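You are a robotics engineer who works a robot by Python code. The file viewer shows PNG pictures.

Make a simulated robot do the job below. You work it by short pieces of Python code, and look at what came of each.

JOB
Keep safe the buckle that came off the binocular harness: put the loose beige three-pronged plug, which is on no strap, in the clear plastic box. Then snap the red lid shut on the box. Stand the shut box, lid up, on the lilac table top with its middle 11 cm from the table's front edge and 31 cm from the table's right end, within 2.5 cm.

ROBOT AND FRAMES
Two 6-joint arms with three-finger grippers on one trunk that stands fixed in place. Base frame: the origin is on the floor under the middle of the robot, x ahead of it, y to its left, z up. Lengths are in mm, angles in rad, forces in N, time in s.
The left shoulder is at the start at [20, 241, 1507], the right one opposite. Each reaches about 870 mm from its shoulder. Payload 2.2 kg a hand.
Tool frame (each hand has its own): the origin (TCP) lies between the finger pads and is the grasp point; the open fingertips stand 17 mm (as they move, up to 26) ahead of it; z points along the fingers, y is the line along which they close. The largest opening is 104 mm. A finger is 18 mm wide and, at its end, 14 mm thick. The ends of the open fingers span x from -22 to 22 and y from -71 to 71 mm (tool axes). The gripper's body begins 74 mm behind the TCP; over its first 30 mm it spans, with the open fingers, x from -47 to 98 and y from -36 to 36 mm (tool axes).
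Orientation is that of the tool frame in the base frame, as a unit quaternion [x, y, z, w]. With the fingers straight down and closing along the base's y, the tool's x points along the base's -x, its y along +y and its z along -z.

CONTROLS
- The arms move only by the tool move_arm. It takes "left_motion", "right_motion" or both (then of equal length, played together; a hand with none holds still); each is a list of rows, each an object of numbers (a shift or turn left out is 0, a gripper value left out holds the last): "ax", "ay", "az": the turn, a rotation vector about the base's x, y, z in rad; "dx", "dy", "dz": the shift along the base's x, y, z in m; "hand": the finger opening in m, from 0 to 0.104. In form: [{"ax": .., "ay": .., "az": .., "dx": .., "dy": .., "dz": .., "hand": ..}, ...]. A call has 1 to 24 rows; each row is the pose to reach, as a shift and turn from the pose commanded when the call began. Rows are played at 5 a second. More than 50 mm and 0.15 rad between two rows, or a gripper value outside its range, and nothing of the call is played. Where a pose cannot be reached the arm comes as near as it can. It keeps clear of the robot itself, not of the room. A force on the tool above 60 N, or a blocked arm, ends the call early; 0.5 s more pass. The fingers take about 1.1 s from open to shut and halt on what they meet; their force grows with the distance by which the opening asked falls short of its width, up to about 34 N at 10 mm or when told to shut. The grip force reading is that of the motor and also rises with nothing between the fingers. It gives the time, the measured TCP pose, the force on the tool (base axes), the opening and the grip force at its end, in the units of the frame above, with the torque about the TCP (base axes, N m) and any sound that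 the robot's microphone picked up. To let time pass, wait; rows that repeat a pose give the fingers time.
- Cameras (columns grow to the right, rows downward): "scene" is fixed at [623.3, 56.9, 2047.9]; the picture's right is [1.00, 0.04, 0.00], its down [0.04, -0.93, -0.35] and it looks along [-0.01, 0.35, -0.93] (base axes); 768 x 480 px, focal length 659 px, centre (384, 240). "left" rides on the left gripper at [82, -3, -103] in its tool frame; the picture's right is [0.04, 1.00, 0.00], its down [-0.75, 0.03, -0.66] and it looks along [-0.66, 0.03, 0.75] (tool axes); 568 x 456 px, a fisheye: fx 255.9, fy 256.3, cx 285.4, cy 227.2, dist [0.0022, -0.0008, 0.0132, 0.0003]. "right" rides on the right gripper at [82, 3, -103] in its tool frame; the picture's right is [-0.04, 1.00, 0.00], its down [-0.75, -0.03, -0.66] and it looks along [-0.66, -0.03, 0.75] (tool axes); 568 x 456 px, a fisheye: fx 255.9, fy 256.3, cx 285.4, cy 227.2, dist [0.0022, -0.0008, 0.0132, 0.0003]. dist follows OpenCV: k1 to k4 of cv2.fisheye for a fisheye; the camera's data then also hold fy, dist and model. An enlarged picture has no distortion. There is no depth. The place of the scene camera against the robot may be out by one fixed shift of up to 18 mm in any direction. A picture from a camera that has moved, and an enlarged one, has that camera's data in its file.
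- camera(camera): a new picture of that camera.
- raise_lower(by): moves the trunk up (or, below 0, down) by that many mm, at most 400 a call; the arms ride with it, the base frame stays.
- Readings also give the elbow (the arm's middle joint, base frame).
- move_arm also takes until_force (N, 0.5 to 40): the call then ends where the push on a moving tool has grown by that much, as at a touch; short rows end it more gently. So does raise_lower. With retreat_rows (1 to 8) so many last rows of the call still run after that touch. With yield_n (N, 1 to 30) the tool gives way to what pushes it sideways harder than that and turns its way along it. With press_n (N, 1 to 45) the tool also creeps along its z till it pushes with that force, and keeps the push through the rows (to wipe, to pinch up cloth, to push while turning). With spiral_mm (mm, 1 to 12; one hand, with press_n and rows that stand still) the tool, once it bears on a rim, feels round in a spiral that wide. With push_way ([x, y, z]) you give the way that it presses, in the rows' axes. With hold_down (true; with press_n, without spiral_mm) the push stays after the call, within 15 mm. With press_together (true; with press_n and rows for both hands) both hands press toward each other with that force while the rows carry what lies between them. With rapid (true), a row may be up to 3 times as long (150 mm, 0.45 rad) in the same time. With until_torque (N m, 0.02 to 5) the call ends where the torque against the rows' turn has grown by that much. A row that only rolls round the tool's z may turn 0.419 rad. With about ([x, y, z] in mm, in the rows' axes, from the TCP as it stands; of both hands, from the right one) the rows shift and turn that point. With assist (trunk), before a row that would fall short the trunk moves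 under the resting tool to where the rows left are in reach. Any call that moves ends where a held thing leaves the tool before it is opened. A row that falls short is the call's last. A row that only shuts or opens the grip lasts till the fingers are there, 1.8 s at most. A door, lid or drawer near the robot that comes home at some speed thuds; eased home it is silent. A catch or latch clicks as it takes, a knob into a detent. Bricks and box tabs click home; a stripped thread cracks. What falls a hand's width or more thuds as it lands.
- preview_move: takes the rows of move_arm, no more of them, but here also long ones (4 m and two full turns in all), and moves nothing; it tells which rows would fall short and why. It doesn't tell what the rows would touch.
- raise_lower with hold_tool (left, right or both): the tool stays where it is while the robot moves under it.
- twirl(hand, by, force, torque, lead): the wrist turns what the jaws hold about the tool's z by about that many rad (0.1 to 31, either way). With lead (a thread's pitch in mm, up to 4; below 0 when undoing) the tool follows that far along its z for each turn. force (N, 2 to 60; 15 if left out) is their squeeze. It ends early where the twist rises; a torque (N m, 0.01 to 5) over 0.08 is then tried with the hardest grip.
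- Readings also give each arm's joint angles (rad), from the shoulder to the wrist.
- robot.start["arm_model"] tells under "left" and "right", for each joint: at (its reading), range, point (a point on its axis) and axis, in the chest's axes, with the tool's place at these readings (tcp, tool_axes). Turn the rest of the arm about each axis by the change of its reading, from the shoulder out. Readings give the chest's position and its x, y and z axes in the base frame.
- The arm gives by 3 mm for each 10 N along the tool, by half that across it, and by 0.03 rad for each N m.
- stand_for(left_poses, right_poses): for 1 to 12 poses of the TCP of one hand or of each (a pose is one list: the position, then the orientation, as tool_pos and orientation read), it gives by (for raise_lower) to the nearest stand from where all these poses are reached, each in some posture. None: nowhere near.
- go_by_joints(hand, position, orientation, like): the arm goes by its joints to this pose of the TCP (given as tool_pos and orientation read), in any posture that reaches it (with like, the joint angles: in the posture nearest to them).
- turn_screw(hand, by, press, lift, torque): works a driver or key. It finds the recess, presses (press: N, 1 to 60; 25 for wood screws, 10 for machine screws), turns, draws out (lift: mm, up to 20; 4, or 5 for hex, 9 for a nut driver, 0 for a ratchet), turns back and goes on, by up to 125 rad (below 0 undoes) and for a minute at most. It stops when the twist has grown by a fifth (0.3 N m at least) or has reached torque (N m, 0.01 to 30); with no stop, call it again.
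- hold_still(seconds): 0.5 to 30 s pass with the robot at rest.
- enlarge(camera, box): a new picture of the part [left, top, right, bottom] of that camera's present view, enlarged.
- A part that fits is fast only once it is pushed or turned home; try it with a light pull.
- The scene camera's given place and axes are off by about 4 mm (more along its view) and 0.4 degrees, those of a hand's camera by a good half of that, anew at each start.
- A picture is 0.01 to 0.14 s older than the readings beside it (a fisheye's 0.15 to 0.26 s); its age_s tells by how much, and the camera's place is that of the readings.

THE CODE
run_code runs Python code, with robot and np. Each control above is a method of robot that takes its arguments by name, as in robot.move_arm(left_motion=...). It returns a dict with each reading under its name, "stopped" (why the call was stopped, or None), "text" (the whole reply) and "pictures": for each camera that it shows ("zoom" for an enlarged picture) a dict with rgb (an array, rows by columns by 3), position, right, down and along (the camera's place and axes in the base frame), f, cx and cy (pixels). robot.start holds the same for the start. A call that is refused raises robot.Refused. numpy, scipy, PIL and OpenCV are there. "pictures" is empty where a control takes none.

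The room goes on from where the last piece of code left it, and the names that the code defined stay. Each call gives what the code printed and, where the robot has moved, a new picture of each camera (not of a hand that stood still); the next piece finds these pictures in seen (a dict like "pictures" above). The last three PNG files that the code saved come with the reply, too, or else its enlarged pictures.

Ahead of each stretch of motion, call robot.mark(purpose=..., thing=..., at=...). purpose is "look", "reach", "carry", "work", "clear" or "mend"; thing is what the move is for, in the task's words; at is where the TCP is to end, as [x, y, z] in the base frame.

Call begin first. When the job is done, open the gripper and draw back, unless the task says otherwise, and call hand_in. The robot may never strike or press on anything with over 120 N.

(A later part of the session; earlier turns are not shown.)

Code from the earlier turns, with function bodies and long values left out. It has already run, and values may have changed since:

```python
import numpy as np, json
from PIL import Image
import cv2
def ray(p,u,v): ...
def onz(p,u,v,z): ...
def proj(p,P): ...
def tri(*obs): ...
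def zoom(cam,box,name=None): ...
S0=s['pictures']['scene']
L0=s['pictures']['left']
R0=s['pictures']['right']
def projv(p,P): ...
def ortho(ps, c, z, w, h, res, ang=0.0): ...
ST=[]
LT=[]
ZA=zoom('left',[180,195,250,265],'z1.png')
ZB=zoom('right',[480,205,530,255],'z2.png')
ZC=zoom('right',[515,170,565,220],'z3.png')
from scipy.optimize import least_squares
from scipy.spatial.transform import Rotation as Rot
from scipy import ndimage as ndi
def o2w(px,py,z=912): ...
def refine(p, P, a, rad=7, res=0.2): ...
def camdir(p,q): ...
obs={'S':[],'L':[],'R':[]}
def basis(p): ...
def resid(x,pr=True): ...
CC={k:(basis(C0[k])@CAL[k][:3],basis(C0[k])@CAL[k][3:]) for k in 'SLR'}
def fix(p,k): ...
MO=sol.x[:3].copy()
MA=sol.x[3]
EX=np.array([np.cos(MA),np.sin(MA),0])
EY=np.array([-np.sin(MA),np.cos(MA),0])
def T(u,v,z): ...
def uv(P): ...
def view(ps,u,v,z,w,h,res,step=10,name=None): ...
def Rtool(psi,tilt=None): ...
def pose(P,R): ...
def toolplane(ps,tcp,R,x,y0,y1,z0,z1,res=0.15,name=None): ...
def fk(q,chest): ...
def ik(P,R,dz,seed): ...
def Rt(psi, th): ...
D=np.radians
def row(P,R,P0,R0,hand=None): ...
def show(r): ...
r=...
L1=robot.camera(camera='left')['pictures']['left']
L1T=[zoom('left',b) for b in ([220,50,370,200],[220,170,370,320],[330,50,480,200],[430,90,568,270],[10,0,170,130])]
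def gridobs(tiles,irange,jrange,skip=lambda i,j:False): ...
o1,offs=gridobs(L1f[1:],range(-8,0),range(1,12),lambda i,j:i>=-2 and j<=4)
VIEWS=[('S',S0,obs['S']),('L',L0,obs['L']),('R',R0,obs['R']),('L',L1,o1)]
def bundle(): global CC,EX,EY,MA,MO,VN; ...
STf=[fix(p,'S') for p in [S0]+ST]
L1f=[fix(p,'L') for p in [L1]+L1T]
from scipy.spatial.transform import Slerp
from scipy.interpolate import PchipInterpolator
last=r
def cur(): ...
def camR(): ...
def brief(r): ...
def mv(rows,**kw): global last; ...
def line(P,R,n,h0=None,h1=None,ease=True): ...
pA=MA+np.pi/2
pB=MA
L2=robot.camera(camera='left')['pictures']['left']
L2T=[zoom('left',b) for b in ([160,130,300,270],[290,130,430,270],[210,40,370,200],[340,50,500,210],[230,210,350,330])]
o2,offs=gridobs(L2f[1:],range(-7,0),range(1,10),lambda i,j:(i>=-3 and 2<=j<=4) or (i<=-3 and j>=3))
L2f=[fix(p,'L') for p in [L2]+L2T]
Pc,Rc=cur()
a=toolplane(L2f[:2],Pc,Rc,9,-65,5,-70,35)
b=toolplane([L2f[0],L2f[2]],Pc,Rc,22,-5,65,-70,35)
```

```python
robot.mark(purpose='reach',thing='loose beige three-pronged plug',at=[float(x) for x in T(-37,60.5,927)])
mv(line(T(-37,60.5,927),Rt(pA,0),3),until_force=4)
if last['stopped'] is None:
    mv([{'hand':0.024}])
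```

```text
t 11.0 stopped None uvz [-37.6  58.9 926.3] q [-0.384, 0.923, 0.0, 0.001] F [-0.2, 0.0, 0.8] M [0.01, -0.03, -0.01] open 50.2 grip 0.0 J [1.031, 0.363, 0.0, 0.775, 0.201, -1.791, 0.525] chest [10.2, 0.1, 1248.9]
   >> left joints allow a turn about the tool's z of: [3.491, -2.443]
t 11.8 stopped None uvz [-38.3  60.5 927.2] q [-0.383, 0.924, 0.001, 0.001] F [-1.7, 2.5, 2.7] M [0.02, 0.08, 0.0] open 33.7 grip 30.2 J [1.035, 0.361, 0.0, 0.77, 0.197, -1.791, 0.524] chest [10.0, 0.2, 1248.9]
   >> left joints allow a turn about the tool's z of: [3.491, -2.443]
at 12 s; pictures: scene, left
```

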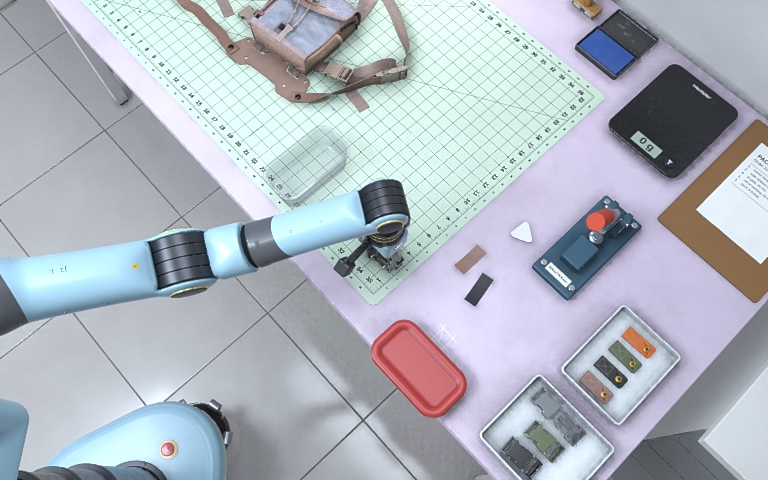

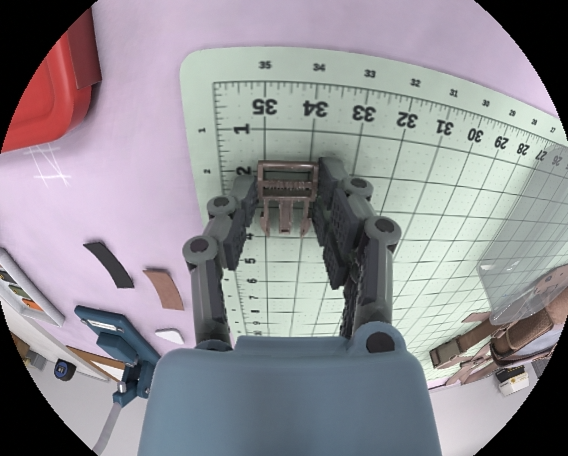

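```python
CMD=[T(-37.5,60,926.7),Rt(pA,0)]
def cur(): return CMD[0].copy(),CMD[1]
def mv(rows,**kw):
    global last
    P0,R0=cur()
    last=robot.move_arm(left_motion=rows,**kw); brief(last)
    if last['stopped'] is None and not kw.get('press_n'):
        e=rows[-1]
        CMD[0]=P0+1000*np.array([e.get(k,0) for k in ('dx','dy','dz')]); CMD[1]=Rot.from_rotvec([e.get(k,0) for k in ('ax','ay','az')])*R0
    else:
        CMD[0]=np.array(last['left_tool_pos'],float);CMD[1]=camR()
    print('   cmd',np.round(uv(CMD[0]),1),'rot err',np.round(np.degrees((camR()*CMD[1].inv()).as_rotvec()),2))
    return last
def path(wps,n=None,dmax=40,amax=0.125,hands=None):
    P0,R0=cur()
    X=np.array([np.r_[P0,0,0,0]]+[np.r_[P,(R*R0.inv()).as_rotvec()] for P,R in wps])
    seg=np.hypot(np.linalg.norm(np.diff(X[:,:3],axis=0),axis=1)/dmax,0.5*np.linalg.norm(np.diff(X[:,3:],axis=0),axis=1)/amax)
    sk=np.r_[0,np.cumsum(seg)]; f=PchipInterpolator(sk,X)
    ss=np.linspace(0,sk[-1],600);Y=f(ss)
    c=np.r_[0,np.cumsum(np.maximum(np.linalg.norm(np.diff(Y[:,:3],axis=0),axis=1)/dmax,np.linalg.norm(np.diff(Y[:,3:],axis=0),axis=1)/amax))]
    if n is None: n=int(np.ceil(c[-1]+1.6))
    w=np.ones(n); w[0]=0.45; w[-1]=0.35
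    if n>4: w[1]=0.85; w[-2]=0.75
    tt=np.interp(np.cumsum(w)/w.sum()*c[-1],c,ss); rows=[]
    for t in tt:
        y=f(t); rr=row(y[:3],Rot.from_rotvec(y[3:])*R0,P0,R0)
        if hands is not None: rr['hand']=float(np.clip(np.interp(t,sk,hands),0,104))/1000
        rows.append(rr)
    return rows
def check(rows):
    P0,R0=cur(); q=np.array(last['left_joint angles']); Cm=Rot.from_matrix(np.array(last['chest axes']).T); cp=np.array(last['chest position'])
    for e in rows:
        P=P0+1000*np.array([e[k] for k in ('dx','dy','dz')]);R=Rot.from_rotvec([e[k] for k in ('ax','ay','az')])*R0
        q,er,el=ik(Cm.inv().apply(P-cp)+[0.3,-0.3,1507.5],Cm.inv()*R,0,q)
        print(np.round(uv(P),1),np.round(q,2),round(er,1),e.get('hand'))
    print(robot.preview_move(left_motion=rows)['text'])
def lean(R,deg,az=0.55): # lean the fingers away from the robot toward azimuth az
    return Rot.from_rotvec(D(deg)*np.array([np.sin(az),-np.cos(az),0]))*R
rows=path([(T(-45,61,972),lean(Rt(pA-D(8),0),1)),(T(-140,66,1008),lean(Rt(pA-D(45),0),5)),(T(-240,70,1006),lean(Rt(pB+D(8),0),7)),(T(-262,71,980),lean(Rt(pB,0),5)),(T(-262,71,942),lean(Rt(pB,0),1))])
check(rows)
```

```text
[-38.6  60.3 944. ] [ 1.05  0.37  0.    0.8   0.2  -1.83  0.49] 0.0 None
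[-44.7  61.  971.4] [ 1.05  0.38  0.    0.87  0.21 -1.89  0.39] 0.0 None
[-56.8  61.9 984.4] [ 1.03  0.41  0.    0.94  0.23 -1.93  0.27] 0.0 None
[-73.7  62.9 993.6] [ 1.    0.45  0.    1.02  0.26 -1.97  0.15] 0.0 None
[ -92.8   63.8 1000.5] [ 0.97  0.49  0.    1.08  0.3  -1.99  0.03] 0.0 None
[-112.5   64.7 1005.2] [ 0.93  0.54  0.    1.14  0.35 -2.01 -0.08] 0.5 None
[-131.9   65.6 1007.7] [ 0.89  0.59  0.    1.19  0.41 -2.01 -0.2 ] 2.0 None
[-150.2   66.5 1008. ] [ 0.85  0.64  0.    1.23  0.46 -2.01 -0.31] 1.5 None
[-168.6   67.2 1007.9] [ 0.82  0.68  0.    1.26  0.51 -2.01 -0.43] 0.0 None
[-187.2   67.9 1007.7] [ 0.78  0.74  0.    1.3   0.57 -1.99 -0.54] 0.0 None
[-205.9   68.6 1007.3] [ 0.74  0.79  0.    1.32  0.63 -1.97 -0.65] 0.0 None
[-224.6   69.4 1006.7] [ 0.69  0.85  0.    1.34  0.69 -1.95 -0.76] 0.0 None
[-243.4   70.2 1005.1] [ 0.65  0.9   0.    1.34  0.76 -1.92 -0.88] 0.0 None
[-261.3   71.   984.3] [ 0.6   0.93  0.    1.31  0.79 -1.88 -1.02] 0.0 None
[-262.    71.   955.5] [ 0.61  0.89  0.    1.23  0.75 -1.87 -1.07] 0.0 None
[-262.   71.  942.] [ 0.62  0.86  0.    1.18  0.73 -1.86 -1.09] 0.0 None
every row is in reach
at 12 s; pictures: scene
```

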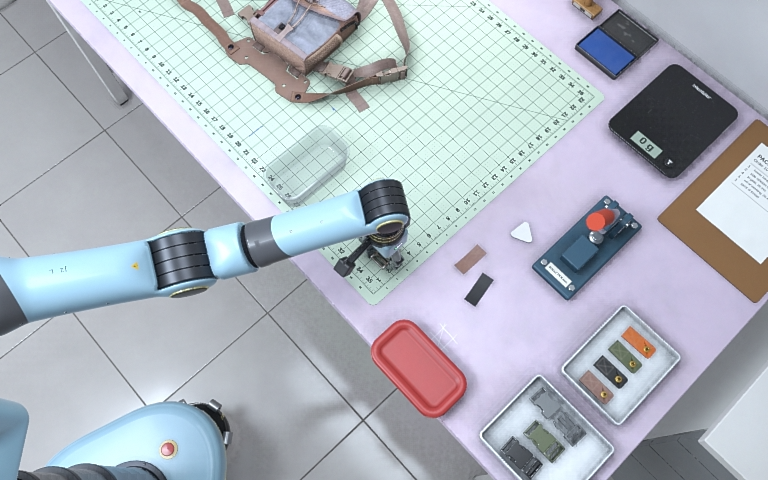

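```python
rows=path([(T(-45,61,972),lean(Rt(pA-D(8),0),2)),(T(-140,66,1008),lean(Rt(pA-D(48),0),9)),(T(-245,70,1010),lean(Rt(pB+D(6),0),8)),(T(-262,71,990),lean(Rt(pB,0),5)),(T(-262,71,942),lean(Rt(pB,0),1))],dmax=32)
print(robot.preview_move(left_motion=rows)['text'],len(rows))
robot.mark(purpose='carry',thing='beige plug into the clear plastic box',at=[float(x) for x in T(-262,71,930)])
mv(rows);
```

```text
every row is in reach 17
t 15.7 stopped None uvz [-263.9   72.3  941.9] q [0.383, 0.924, 0.006, 0.005] F [0.2, 0.7, -0.9] M [-0.01, -0.03, 0.0] open 33.7 grip 30.5 J [0.616, 0.869, 0.0, 1.182, 0.733, -1.861, -1.096] chest [10.2, 0.3, 1248.9]
   >> left joints allow a turn about the tool's z of: [1.92, -4.014]
   cmd [-262.   71.  942.] rot err [-0.1   0.06 -0.15]
at 16 s; pictures: scene, left
```

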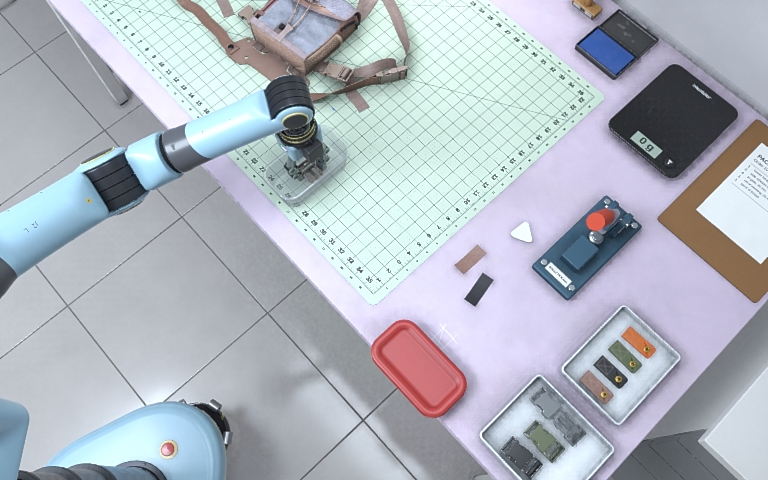

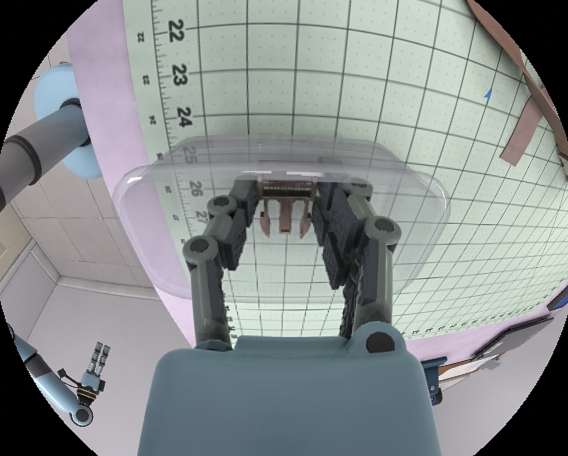

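```python
L3=robot.camera(camera='left')['pictures']['left']
L3T=[zoom('left',b) for b in ([170,0,320,150],[300,0,450,150],[380,70,520,210],[400,180,540,320],[100,140,220,290],[200,120,360,240])]
L3f=[fix(p,'L') for p in [L3]+L3T]
o3,offs=gridobs(L3f[1:],range(-16,-4),range(1,10),lambda i,j:(i>=-12 and j<=6))
print(len(o3));print(np.round(offs[::3],1))
VIEWS.append(('L',L3,o3));bundle()
L3f=[fix(p,'L') for p in [L3]+L3T]
view(L3f,-260,75,960,140,200,0.22,name='z2.png');
pA=MA+np.pi/2;pB=MA
mv(line(T(-261,71,926),Rt(pB,0),4,ease=False),until_force=2.5);
```

```text
36
[[-14.    1.    0.5  -0.5]
 [-14.    4.    0.5  -0.4]
 [-14.    7.    0.6  -0.1]
 [-13.    2.    0.4  -0.5]
 [-13.    5.    0.4  -0.3]
 [-13.    8.    0.5   0.1]
 [-12.    8.    0.9  -0.1]
 [-11.    8.    0.7  -0.1]
 [-10.    8.    0.8  -0.2]
 [ -9.    8.    0.9  -0.2]
 [ -8.    9.    0.8  -0.1]
 [ -6.    8.    0.9  -0.3]]
mat [603.687 381.56  902.154] -44.91043608374938 sd [0.559 0.346 1.891]
[[ 8.544  2.526 -2.713 -0.111  0.147 -0.003]
 [-0.505  1.042  0.471  0.025 -0.153  0.081]
 [-0.736  0.429  0.8   -0.065 -0.198  0.124]
 [ 0.014  0.004 -0.004 -0.004  0.006 -0.   ]
 [-0.224 -0.275  0.243  0.016 -0.038  0.025]
 [-0.024  0.014  0.026 -0.004 -0.012  0.008]
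 [ 0.146  0.038 -0.733 -0.012  0.029 -0.03 ]
 [-0.005  0.402  0.41   0.005  0.011  0.071]
 [ 0.066 -0.131  0.096 -0.007 -0.011 -0.06 ]]
0.100081653570213
t 17.1 stopped stopped in row 4 (left hand): the force on the tool changed by as much as was asked; the commanded pose now lies on the row's line, as far along as the tool got uvz [-262.2   72.   932.5] q [0.383, 0.924, 0.0, 0.003] F [-0.2, 0.0, -0.1] M [-0.01, -0.03, -0.02] open 33.7 grip 29.7 J [0.618, 0.857, 0.0, 1.157, 0.723, -1.854, -1.107] chest [10.1, 0.2, 1248.9]
   >> left joints allow a turn about the tool's z of: [1.745, -4.014]
   >> stopped in row 4 (left hand): the force on the tool changed by as much as was asked; the commanded pose now lies on the row's line, as far along as the tool got
   cmd [-262.2   72.   932.5] rot err [0. 0. 0.]
at 17 s; pictures: scene, left, z2.png
```

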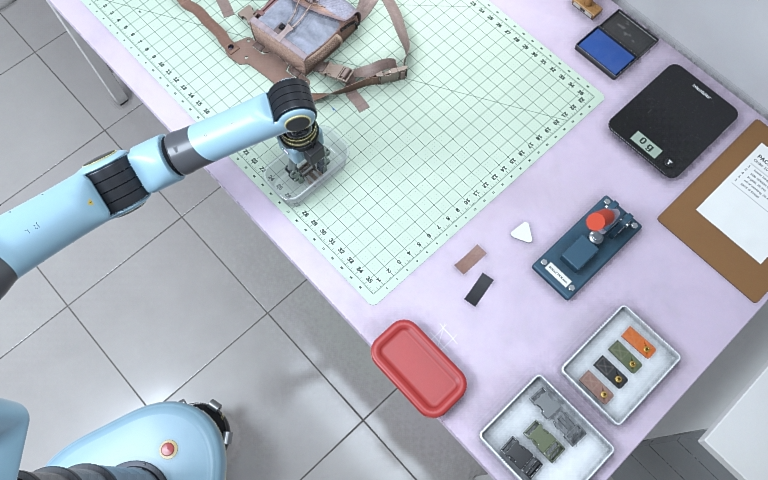

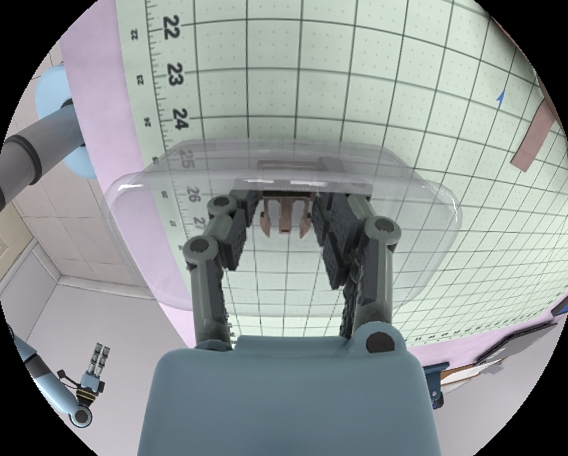

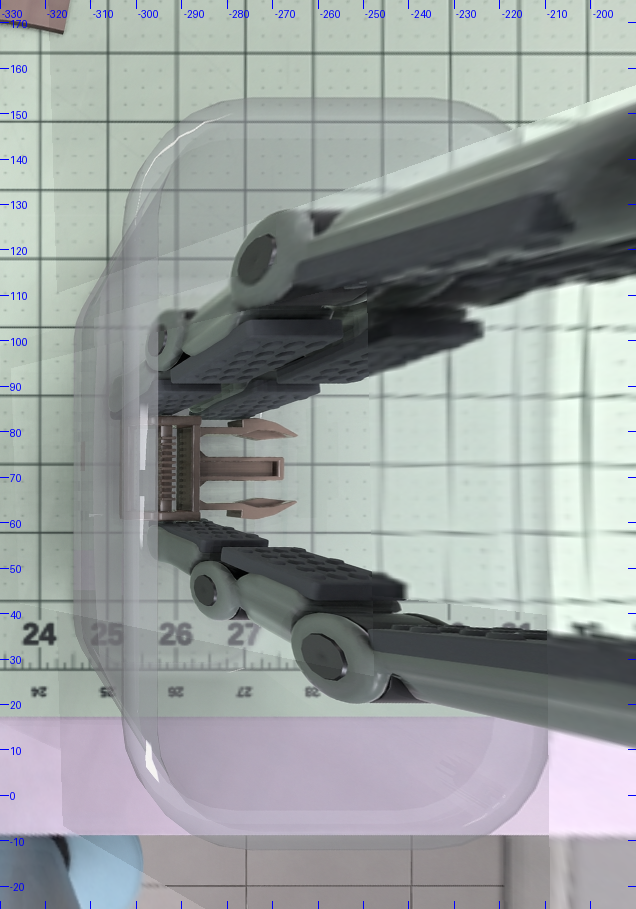

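```python
TH=D(25)
robot.mark(purpose='clear',thing='beige plug in the clear plastic box',at=[float(x) for x in T(-258,70,1000)])
mv([{'hand':0.048}])
rows=path([(T(-261,71,965),lean(Rt(pB,0),3)),(T(-256,70,1002),lean(Rt(pB,D(2)),7)),(T(-150,40,1015),lean(Rt(pB,D(12)),7)),(T(50,-20,1000),lean(Rt(pB,D(22)),1)),(T(138,-35,963),Rt(pB,TH))],hands=[48,48,48,75,104,104])
check(rows)
```

```text
t 17.7 stopped None uvz [-263.2   72.2  931.5] q [0.383, 0.924, 0.0, 0.003] F [-0.4, 0.0, 0.2] M [-0.02, -0.02, 0.03] open 47.5 grip 0.0 J [0.62, 0.855, 0.0, 1.155, 0.721, -1.852, -1.108] chest [10.3, 0.4, 1248.9]
   >> left joints allow a turn about the tool's z of: [1.745, -4.014]
   cmd [-262.2   72.   932.5] rot err [0. 0. 0.]
[-261.7   71.6  950.3] [ 0.62  0.88  0.    1.21  0.74 -1.87 -1.08] 0.0 0.048
[-259.6   70.6  983.8] [ 0.61  0.93  0.    1.3   0.81 -1.88 -1.02] 0.0 0.048
[-238.5   65.3 1008.3] [ 0.58  0.97  0.    1.41  0.9  -1.84 -0.94] 0.0 0.05554973466632384
[-200.8   54.7 1013. ] [ 0.61  0.91  0.    1.44  0.9  -1.85 -0.89] 0.0 0.06415416503043969
[-162.8   43.7 1014.8] [ 0.65  0.83  0.    1.46  0.88 -1.87 -0.85] 0.0 0.07198501237114127
[-125.    32.5 1014.7] [ 0.69  0.74  0.    1.47  0.83 -1.89 -0.82] 0.0 0.07865102209465906
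[ -87.3   20.5 1013.4] [ 0.73  0.65  0.    1.46  0.78 -1.91 -0.8 ] 0.0 0.08408395680612177
[ -49.8    8.4 1011. ] [ 0.76  0.56  0.    1.44  0.72 -1.92 -0.78] 0.0 0.08947393471024521
[ -12.2   -3.3 1007.6] [ 0.8   0.47  0.    1.41  0.67 -1.91 -0.76] 0.0 0.09488739789199567
[  25.6  -14.  1003.3] [ 0.83  0.38  0.    1.37  0.61 -1.89 -0.75] 0.0 0.10039167133413943
[ 63.6 -23.  997.2] [ 0.86  0.3   0.    1.3   0.55 -1.85 -0.75] 0.0 0.104
[ 99.8 -29.6 983.1] [ 0.89  0.23  0.    1.21  0.49 -1.78 -0.76] 0.0 0.104
[125.9 -33.4 969.5] [ 0.91  0.18  0.    1.13  0.45 -1.71 -0.77] 0.0 0.104
[138. -35. 963.] [ 0.92  0.16  0.    1.09  0.44 -1.68 -0.78] 0.0 0.104
every row is in reach
at 18 s; pictures: scene, left
```

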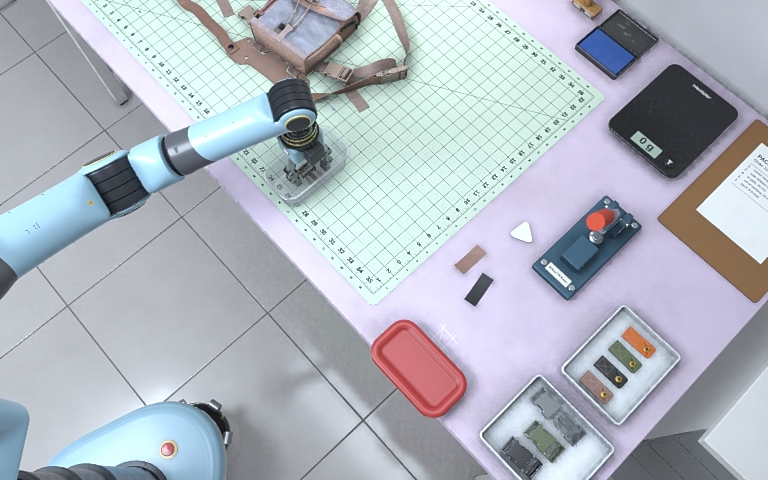

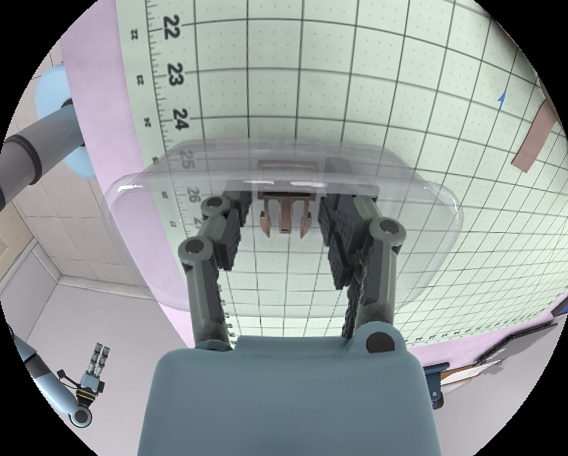

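```python
robot.mark(purpose='reach',thing='red lid',at=[float(x) for x in T(151,-35,927.5)])
mv(rows);
```

```text
t 21.2 stopped None uvz [135.7 -36.2 963.5] q [0.373, 0.902, -0.081, 0.2] F [-0.2, 0.7, 0.0] M [-0.03, -0.01, -0.03] open 104.1 grip 0.1 J [0.92, 0.161, 0.0, 1.096, 0.44, -1.684, -0.778] chest [10.3, 0.1, 1248.9]
   >> left joints allow a turn about the tool's z of: [2.094, -3.665]
   cmd [138. -35. 963.] rot err [ 0.17 -0.08  0.02]
at 21 s; pictures: scene, left
```

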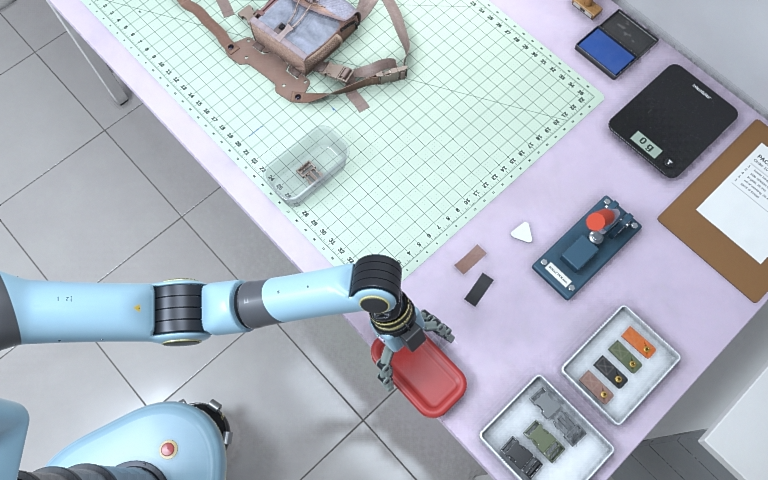

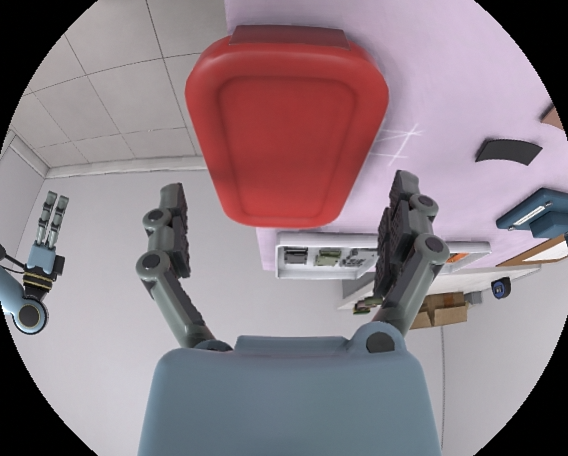

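```python
L4=robot.camera(camera='left')['pictures']['left']
L4T=[zoom('left',b) for b in ([175,10,400,235],[180,10,300,130],[280,10,400,130],[200,120,370,240])]
L4f=[fix(p,'L') for p in [L4]+L4T]
print(uv(L4f[0]['position']))
view(L4f,150,-30,920,220,140,0.2,name='z1.png')
STf=[fix(p,'S') for p in [S0]+ST]
SB=[fix(zoom('scene',b),'S') for b in ([245,110,373,190],[245,140,373,220])]
a=view(STf,-260,72,960,130,190,0.22);b=view(SB,-260,72,960,130,190,0.22)
Image.fromarray(np.hstack([np.array(a),np.array(b)])).save('z2.png')
zoom('left',[210,10,370,90],'z3.png');
```

```text
[  19.463  -37.225 1023.667]
at 21 s; pictures: z1.png, z2.png, z3.png
```

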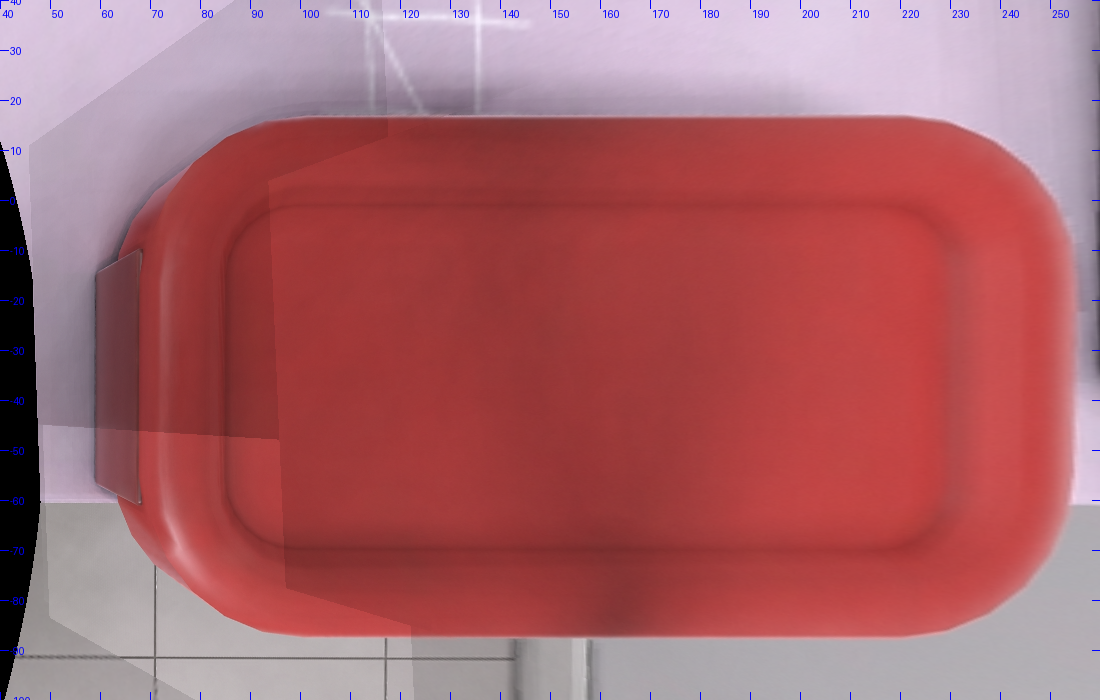

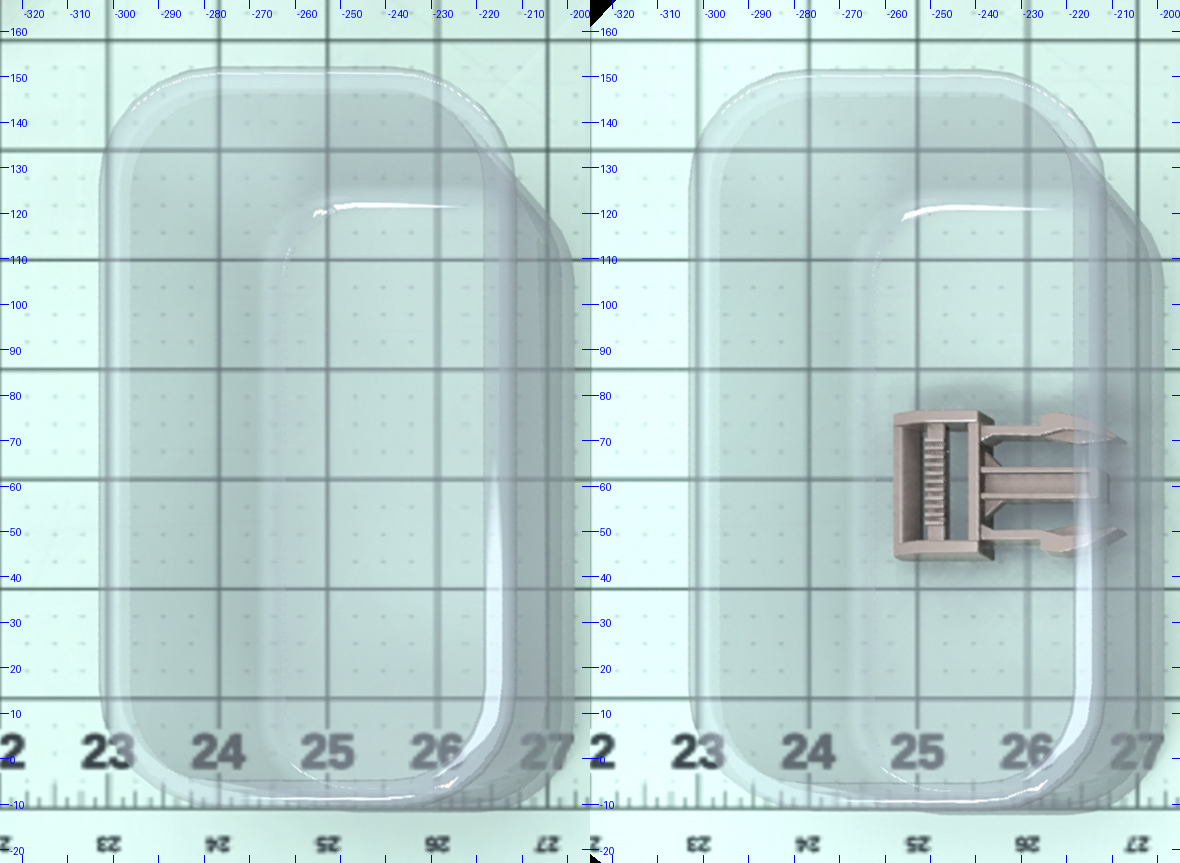

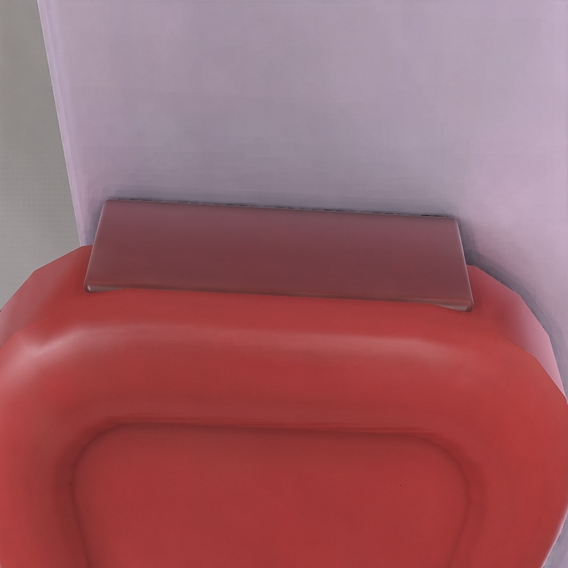

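```python
mv(line(T(152.5,-34.3,929.8),Rt(pB,TH),5,ease=False),until_force=4);
```

```text
t 23.1 stopped None uvz [150.7 -33.3 929.1] q [0.374, 0.902, -0.082, 0.199] F [0.5, 0.5, -0.2] M [0.04, 0.02, 0.0] open 104.1 grip 0.1 J [0.925, 0.133, 0.0, 0.981, 0.412, -1.578, -0.812] chest [10.5, 0.2, 1248.9]
   >> left joints allow a turn about the tool's z of: [2.094, -3.665]
   cmd [152.5 -34.3 929.8] rot err [ 0.14  0.06 -0.12]
at 23 s; pictures: scene, left
```

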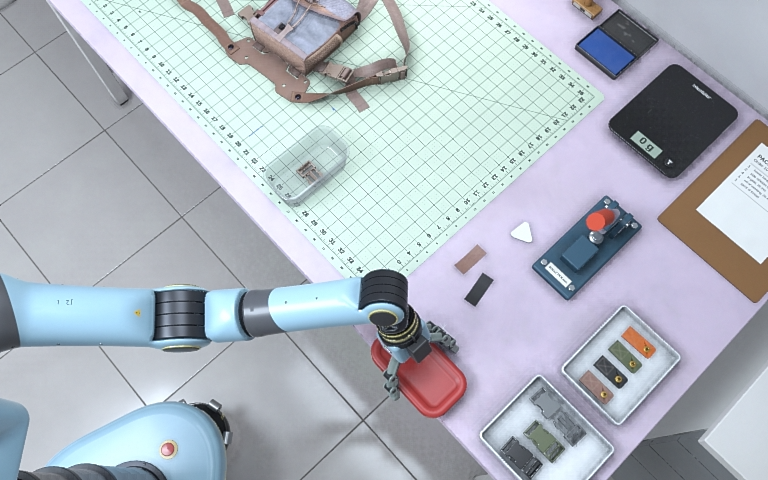

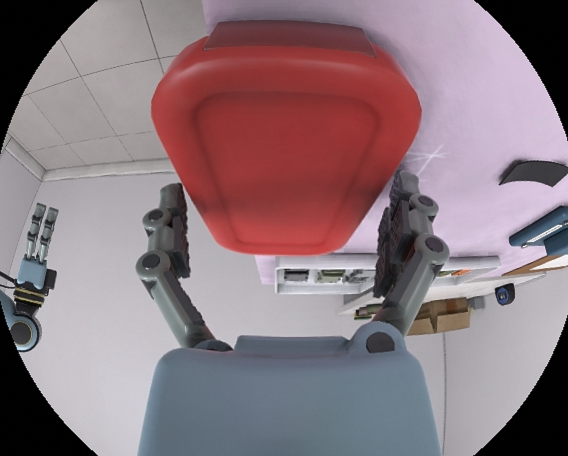

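```python
L5=robot.camera(camera='left')['pictures']['left']
L5T=[zoom('left',b) for b in ([145,10,295,160],[280,10,430,160],[170,120,400,270])]
P5=(np.array(last['left_tool_pos']),camR())
mv([{'hand':0.076}])
L6=robot.camera(camera='left')['pictures']['left']
L6T=[zoom('left',b) for b in ([145,10,295,160],[280,10,430,160],[170,120,400,270])]
P6=(np.array(last['left_tool_pos']),camR())
view([fix(p,'L') for p in [L5]+L5T],150,-30,926,220,140,0.25,name='z1.png')
view([fix(p,'L') for p in [L6]+L6T],150,-30,926,220,140,0.25,name='z2.png')
zoom('scene',[350,310,490,420],'z3.png');
```

```text
t 23.9 stopped None uvz [151.1 -33.4 929. ] q [0.374, 0.902, -0.082, 0.199] F [0.1, 0.3, 0.1] M [0.03, 0.0, -0.01] open 97.7 grip 33.6 J [0.927, 0.131, 0.0, 0.979, 0.412, -1.578, -0.812] chest [10.4, 0.2, 1248.9]
   >> left joints allow a turn about the tool's z of: [2.094, -3.665]
   cmd [152.5 -34.3 929.8] rot err [ 0.14  0.06 -0.12]
at 24 s; pictures: scene, left, z1.png, z2.png, z3.png
```

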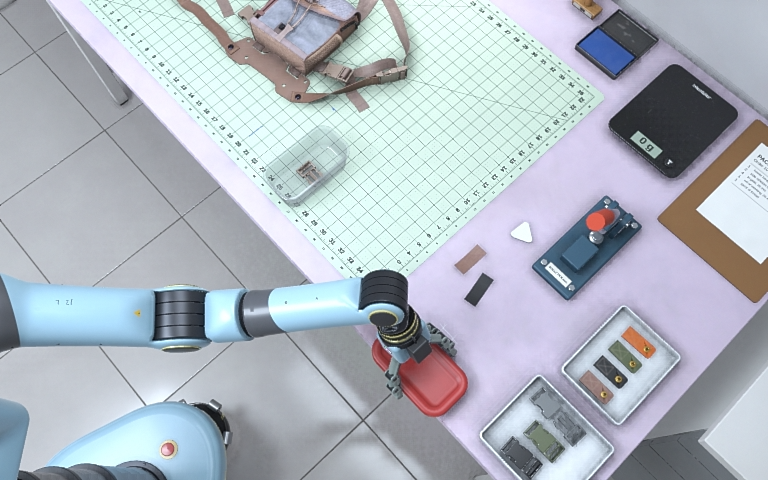

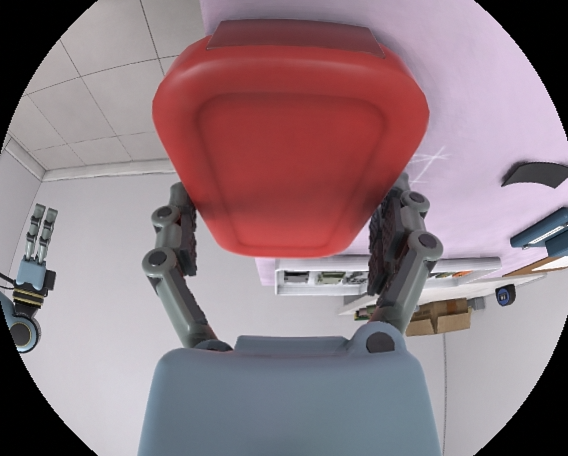

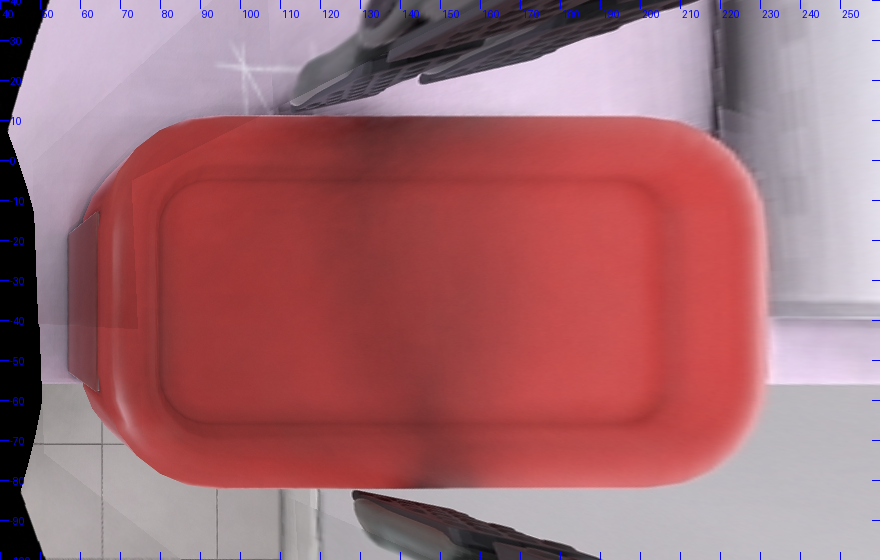

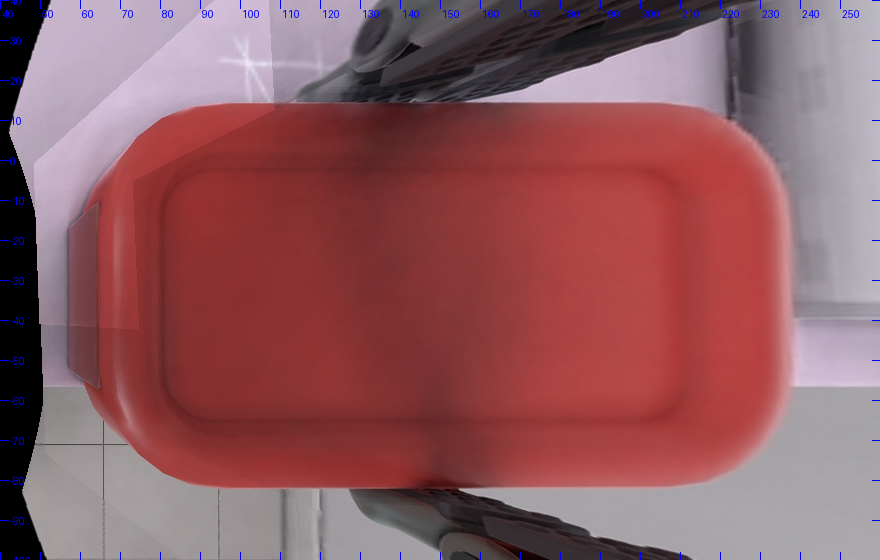

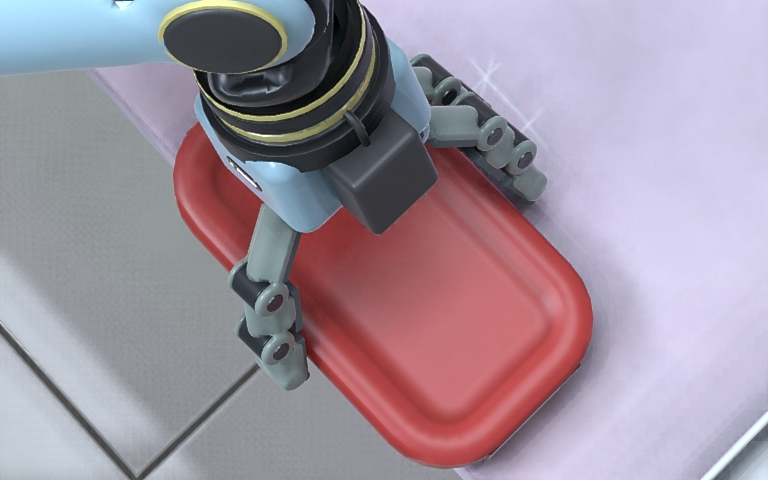

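```python
from scipy.spatial import ConvexHull
def redness(im):
    im=im.astype(float)+1; return im[...,0]/(im[...,1]+im[...,2])*2
def contour(p,thr=1.55,step=6,dark=0,mask=None):
    rd=cv2.GaussianBlur(redness(p['rgb']),(0,0),0.8); m=((rd>thr)&(p['rgb'][...,0]>35)).astype(np.uint8)
    m=cv2.morphologyEx(m,cv2.MORPH_CLOSE,np.ones((5,5),np.uint8))
    cs,_=cv2.findContours(m,cv2.RETR_EXTERNAL,cv2.CHAIN_APPROX_NONE)
    if not cs: return np.zeros((0,2))
    c=max(cs,key=cv2.contourArea)[:,0,:].astype(float); hh,ww=m.shape; out=[]
    im=p['rgb'].astype(float); g=cv2.GaussianBlur(im[...,1]+im[...,2]-1.0*im[...,0],(0,0),0.7); br=im.mean(-1)
    for i in range(0,len(c),step):
        x,y=c[i]
        if x<8 or y<8 or x>ww-9 or y>hh-9: continue
        t=c[(i+5)%len(c)]-c[i-5]; t/=np.linalg.norm(t)+1e-9; n=np.array([-t[1],t[0]])
        sv=np.arange(-5,5.01,0.25); xy=c[i]+sv[:,None]*n
        pr=ndi.map_coordinates(g,[xy[:,1],xy[:,0]],order=1)
        if pr[0]>pr[-1]: pr=pr[::-1];xy=xy[::-1]
        if ndi.map_coordinates(br,[xy[-1:,1],xy[-1:,0]],order=1)[0]<dark: continue
        h=(pr[:4].mean()+pr[-4:].mean())/2; k=np.argmax(pr>h)
        if k<2: continue
        f=(h-pr[k-1])/(pr[k]-pr[k-1]+1e-9); out.append(xy[k-1]+f*(xy[k]-xy[k-1])+0.5)
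    return np.array(out).reshape(-1,2)
def ring(a,b,r,z,n=6):
    pts=[]
    for sx,sy,a0 in ((1,1,0),(-1,1,90),(-1,-1,180),(1,-1,270)):
        t=np.radians(a0+np.linspace(0,90,n)); pts.append(np.c_[sx*(a-r)+r*np.cos(t),sy*(b-r)+r*np.sin(t),np.full(n,z)])
    return np.vstack(pts)
def lidparts(g):
    a,b,r,z0,z1,h1,d1,h2,d2,ta,tw,tz=g
    body=np.vstack([ring(a,b,r,z0),ring(a,b,r,z1),ring(a-d1,b-d1,r-d1,z1+h1),ring(a-d2,b-d2,r-d2,z1+h2)])
    tabs=[np.array([[sx*x,y,z] for x in (ta-2,ta) for y in (-tw,tw) for z in (0,tz)]) for sx in (1,-1)]
    return [body]+tabs
def sdf(parts,R,t,p,pts):
    best=np.full(len(pts),1e9); dist=np.linalg.norm(t-p['position'])
    for X in parts:
        q=projv(p,X@R.T+t); h=ConvexHull(q).equations
        best=np.minimum(best,(pts@h[:,:2].T+h[:,2]).max(1))
    return best*((t-p['position'])@p['along'])/p['f']
def lidpose(x): # u,v,z,yaw,roll,pitch in the table frame
    return (Rot.from_rotvec([0,0,MA+x[3]])*Rot.from_rotvec([x[4],x[5],0])).as_matrix(),T(*x[:3])
ims=[fix(p,'S') for p in ST if (redness(p['rgb'])>1.55).mean()>0.03 and np.linalg.norm(onz(p,384,240,910)-T(151,-35,910))<230]
groups=[ims,[fix(ZA,'L')],[fix(p,'R') for p in (ZB,ZC)],[fix(p,'L') for p in L4T[1:]],[fix(p,'L') for p in L5T]]
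data=[[(p,contour(p,dark=75)) for p in gr] for gr in groups]
print([[len(c) for p,c in gr] for gr in data])
g0=np.array([85,48.5,28,9,21,2.5,1.5,4,5,85.5,24.7,21])
def res(x):
    parts=lidparts(x[:12]); r=[]
    for n,gr in enumerate(data):
        R,t=lidpose(np.r_[x[12:16],0,0]); sh=x[16+3*n:19+3*n]
        for p,c in gr:
            if len(c): r.append(sdf(parts,R,t+sh,p,c)/0.25)
        r.append(sh/(0.15 if n==0 else 0.6 if n!=2 else 1.5)*3)
    r.append((x[:12]-g0)/3); r.append([(x[14]-899.7)/0.5])
    return np.concatenate(r)
so=least_squares(res,np.r_[g0,151.5,-35,899.7,0,np.zeros(15)],loss='cauchy',x_scale=np.r_[np.ones(15),.01,np.ones(15)])
G=so.x[:12];print(G,so.x[12:15],np.degrees(so.x[15]));print(so.x[16:].reshape(-1,3));print(np.percentile(abs(res(so.x))*.25,[50,80,90]))
```

```text
[[143, 91, 48], [148], [155, 140], [118, 107, 132], [116, 109, 117]]
[84.603 48.416 28.813 15.175 29.741  1.625  0.061  3.432  5.051 80.512
 26.618 21.   ] [151.666 -35.546 895.913] -0.03465025749164627
[[-0.001 -0.008  0.001]
 [ 1.248  0.205 -2.188]
 [-0.34   0.947 -2.139]
 [-0.41   0.46   0.026]
 [ 0.287 -0.12  -3.785]]
[0.125 0.577 1.204]
at 24 s; pictures: none, as the robot has not moved
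```

```python
def overlay(p,parts,R,t,c=None,col=(0,255,0)):
    im=np.ascontiguousarray(p['rgb']).copy()
    for X in parts:
        q=projv(p,X@R.T+t)-0.5; h=ConvexHull(q).vertices
        cv2.polylines(im,[np.round(np.clip(q[h],-1e4,1e4)*16).astype(np.int32)],True,col,1,cv2.LINE_AA,4)
    if c is not None:
        for x,y in c: cv2.circle(im,(int(x),int(y)),1,(0,0,255),-1)
    return im
def notabs(p,c,R,t,g,m=2.5):
    if not len(c): return c
    return c[sdf(lidparts(g)[1:],R,t,p,c)>m]
g0=np.array([84.6,48.4,28.8,8,21,2.0,0.8,4,5,85.5,24.7,21])
R_,t_=lidpose(np.r_[151.5,-35.2,899.7,0,0,0])
data=[[(p,notabs(p,contour(p,dark=75),R_,t_,g0)) for p in gr] for gr in groups]
def res(x):
    parts=lidparts(x[:12])[:1]; r=[]
    for n,gr in enumerate(data):
        R,t=lidpose(np.r_[x[12:16],0,0]); sh=x[16+3*n:19+3*n]
        for p,c in gr:
            if len(c): r.append(sdf(parts,R,t+sh,p,c)/0.25)
        r.append(sh/(0.15 if n==0 else 0.6 if n!=2 else 1.5))
    r.append((x[:12]-g0)/3); r.append([(x[14]-899.7)/0.01])
    return np.concatenate(r)
so=least_squares(res,np.r_[g0,151.5,-35,899.7,0,np.zeros(15)],loss='soft_l1',x_scale=np.r_[np.ones(15),.01,np.ones(15)])
G=so.x[:12];print(G,so.x[12:15],np.degrees(so.x[15]));print(so.x[16:].reshape(-1,3));print(np.percentile(abs(res(so.x))*.25,[50,80,90]))
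R_,t_=lidpose(np.r_[so.x[12:16],0,0])
ov=[overlay(p,lidparts(G),R_,t_+so.x[16+3*n:19+3*n],c) for n,gr in enumerate(data) for p,c in gr if n>0]
Image.fromarray(np.vstack([np.hstack(ov[:3]),np.hstack(ov[3:6]),np.hstack(ov[6:9])])).save('z1.png')
```

```text
[84.672 48.133 29.19   7.327 21.658  2.657 -0.511  4.     5.    85.5
 24.7   21.   ] [151.227 -35.258 899.7  ] -0.03625805535794288
[[-0.069  0.064  0.073]
 [ 2.393 -0.88  -0.114]
 [ 2.057  4.933 -1.474]
 [-0.159 -0.22   2.882]
 [ 0.482 -0.736 -0.857]]
[0.151 0.411 0.658]
at 24 s; pictures: z1.png
```

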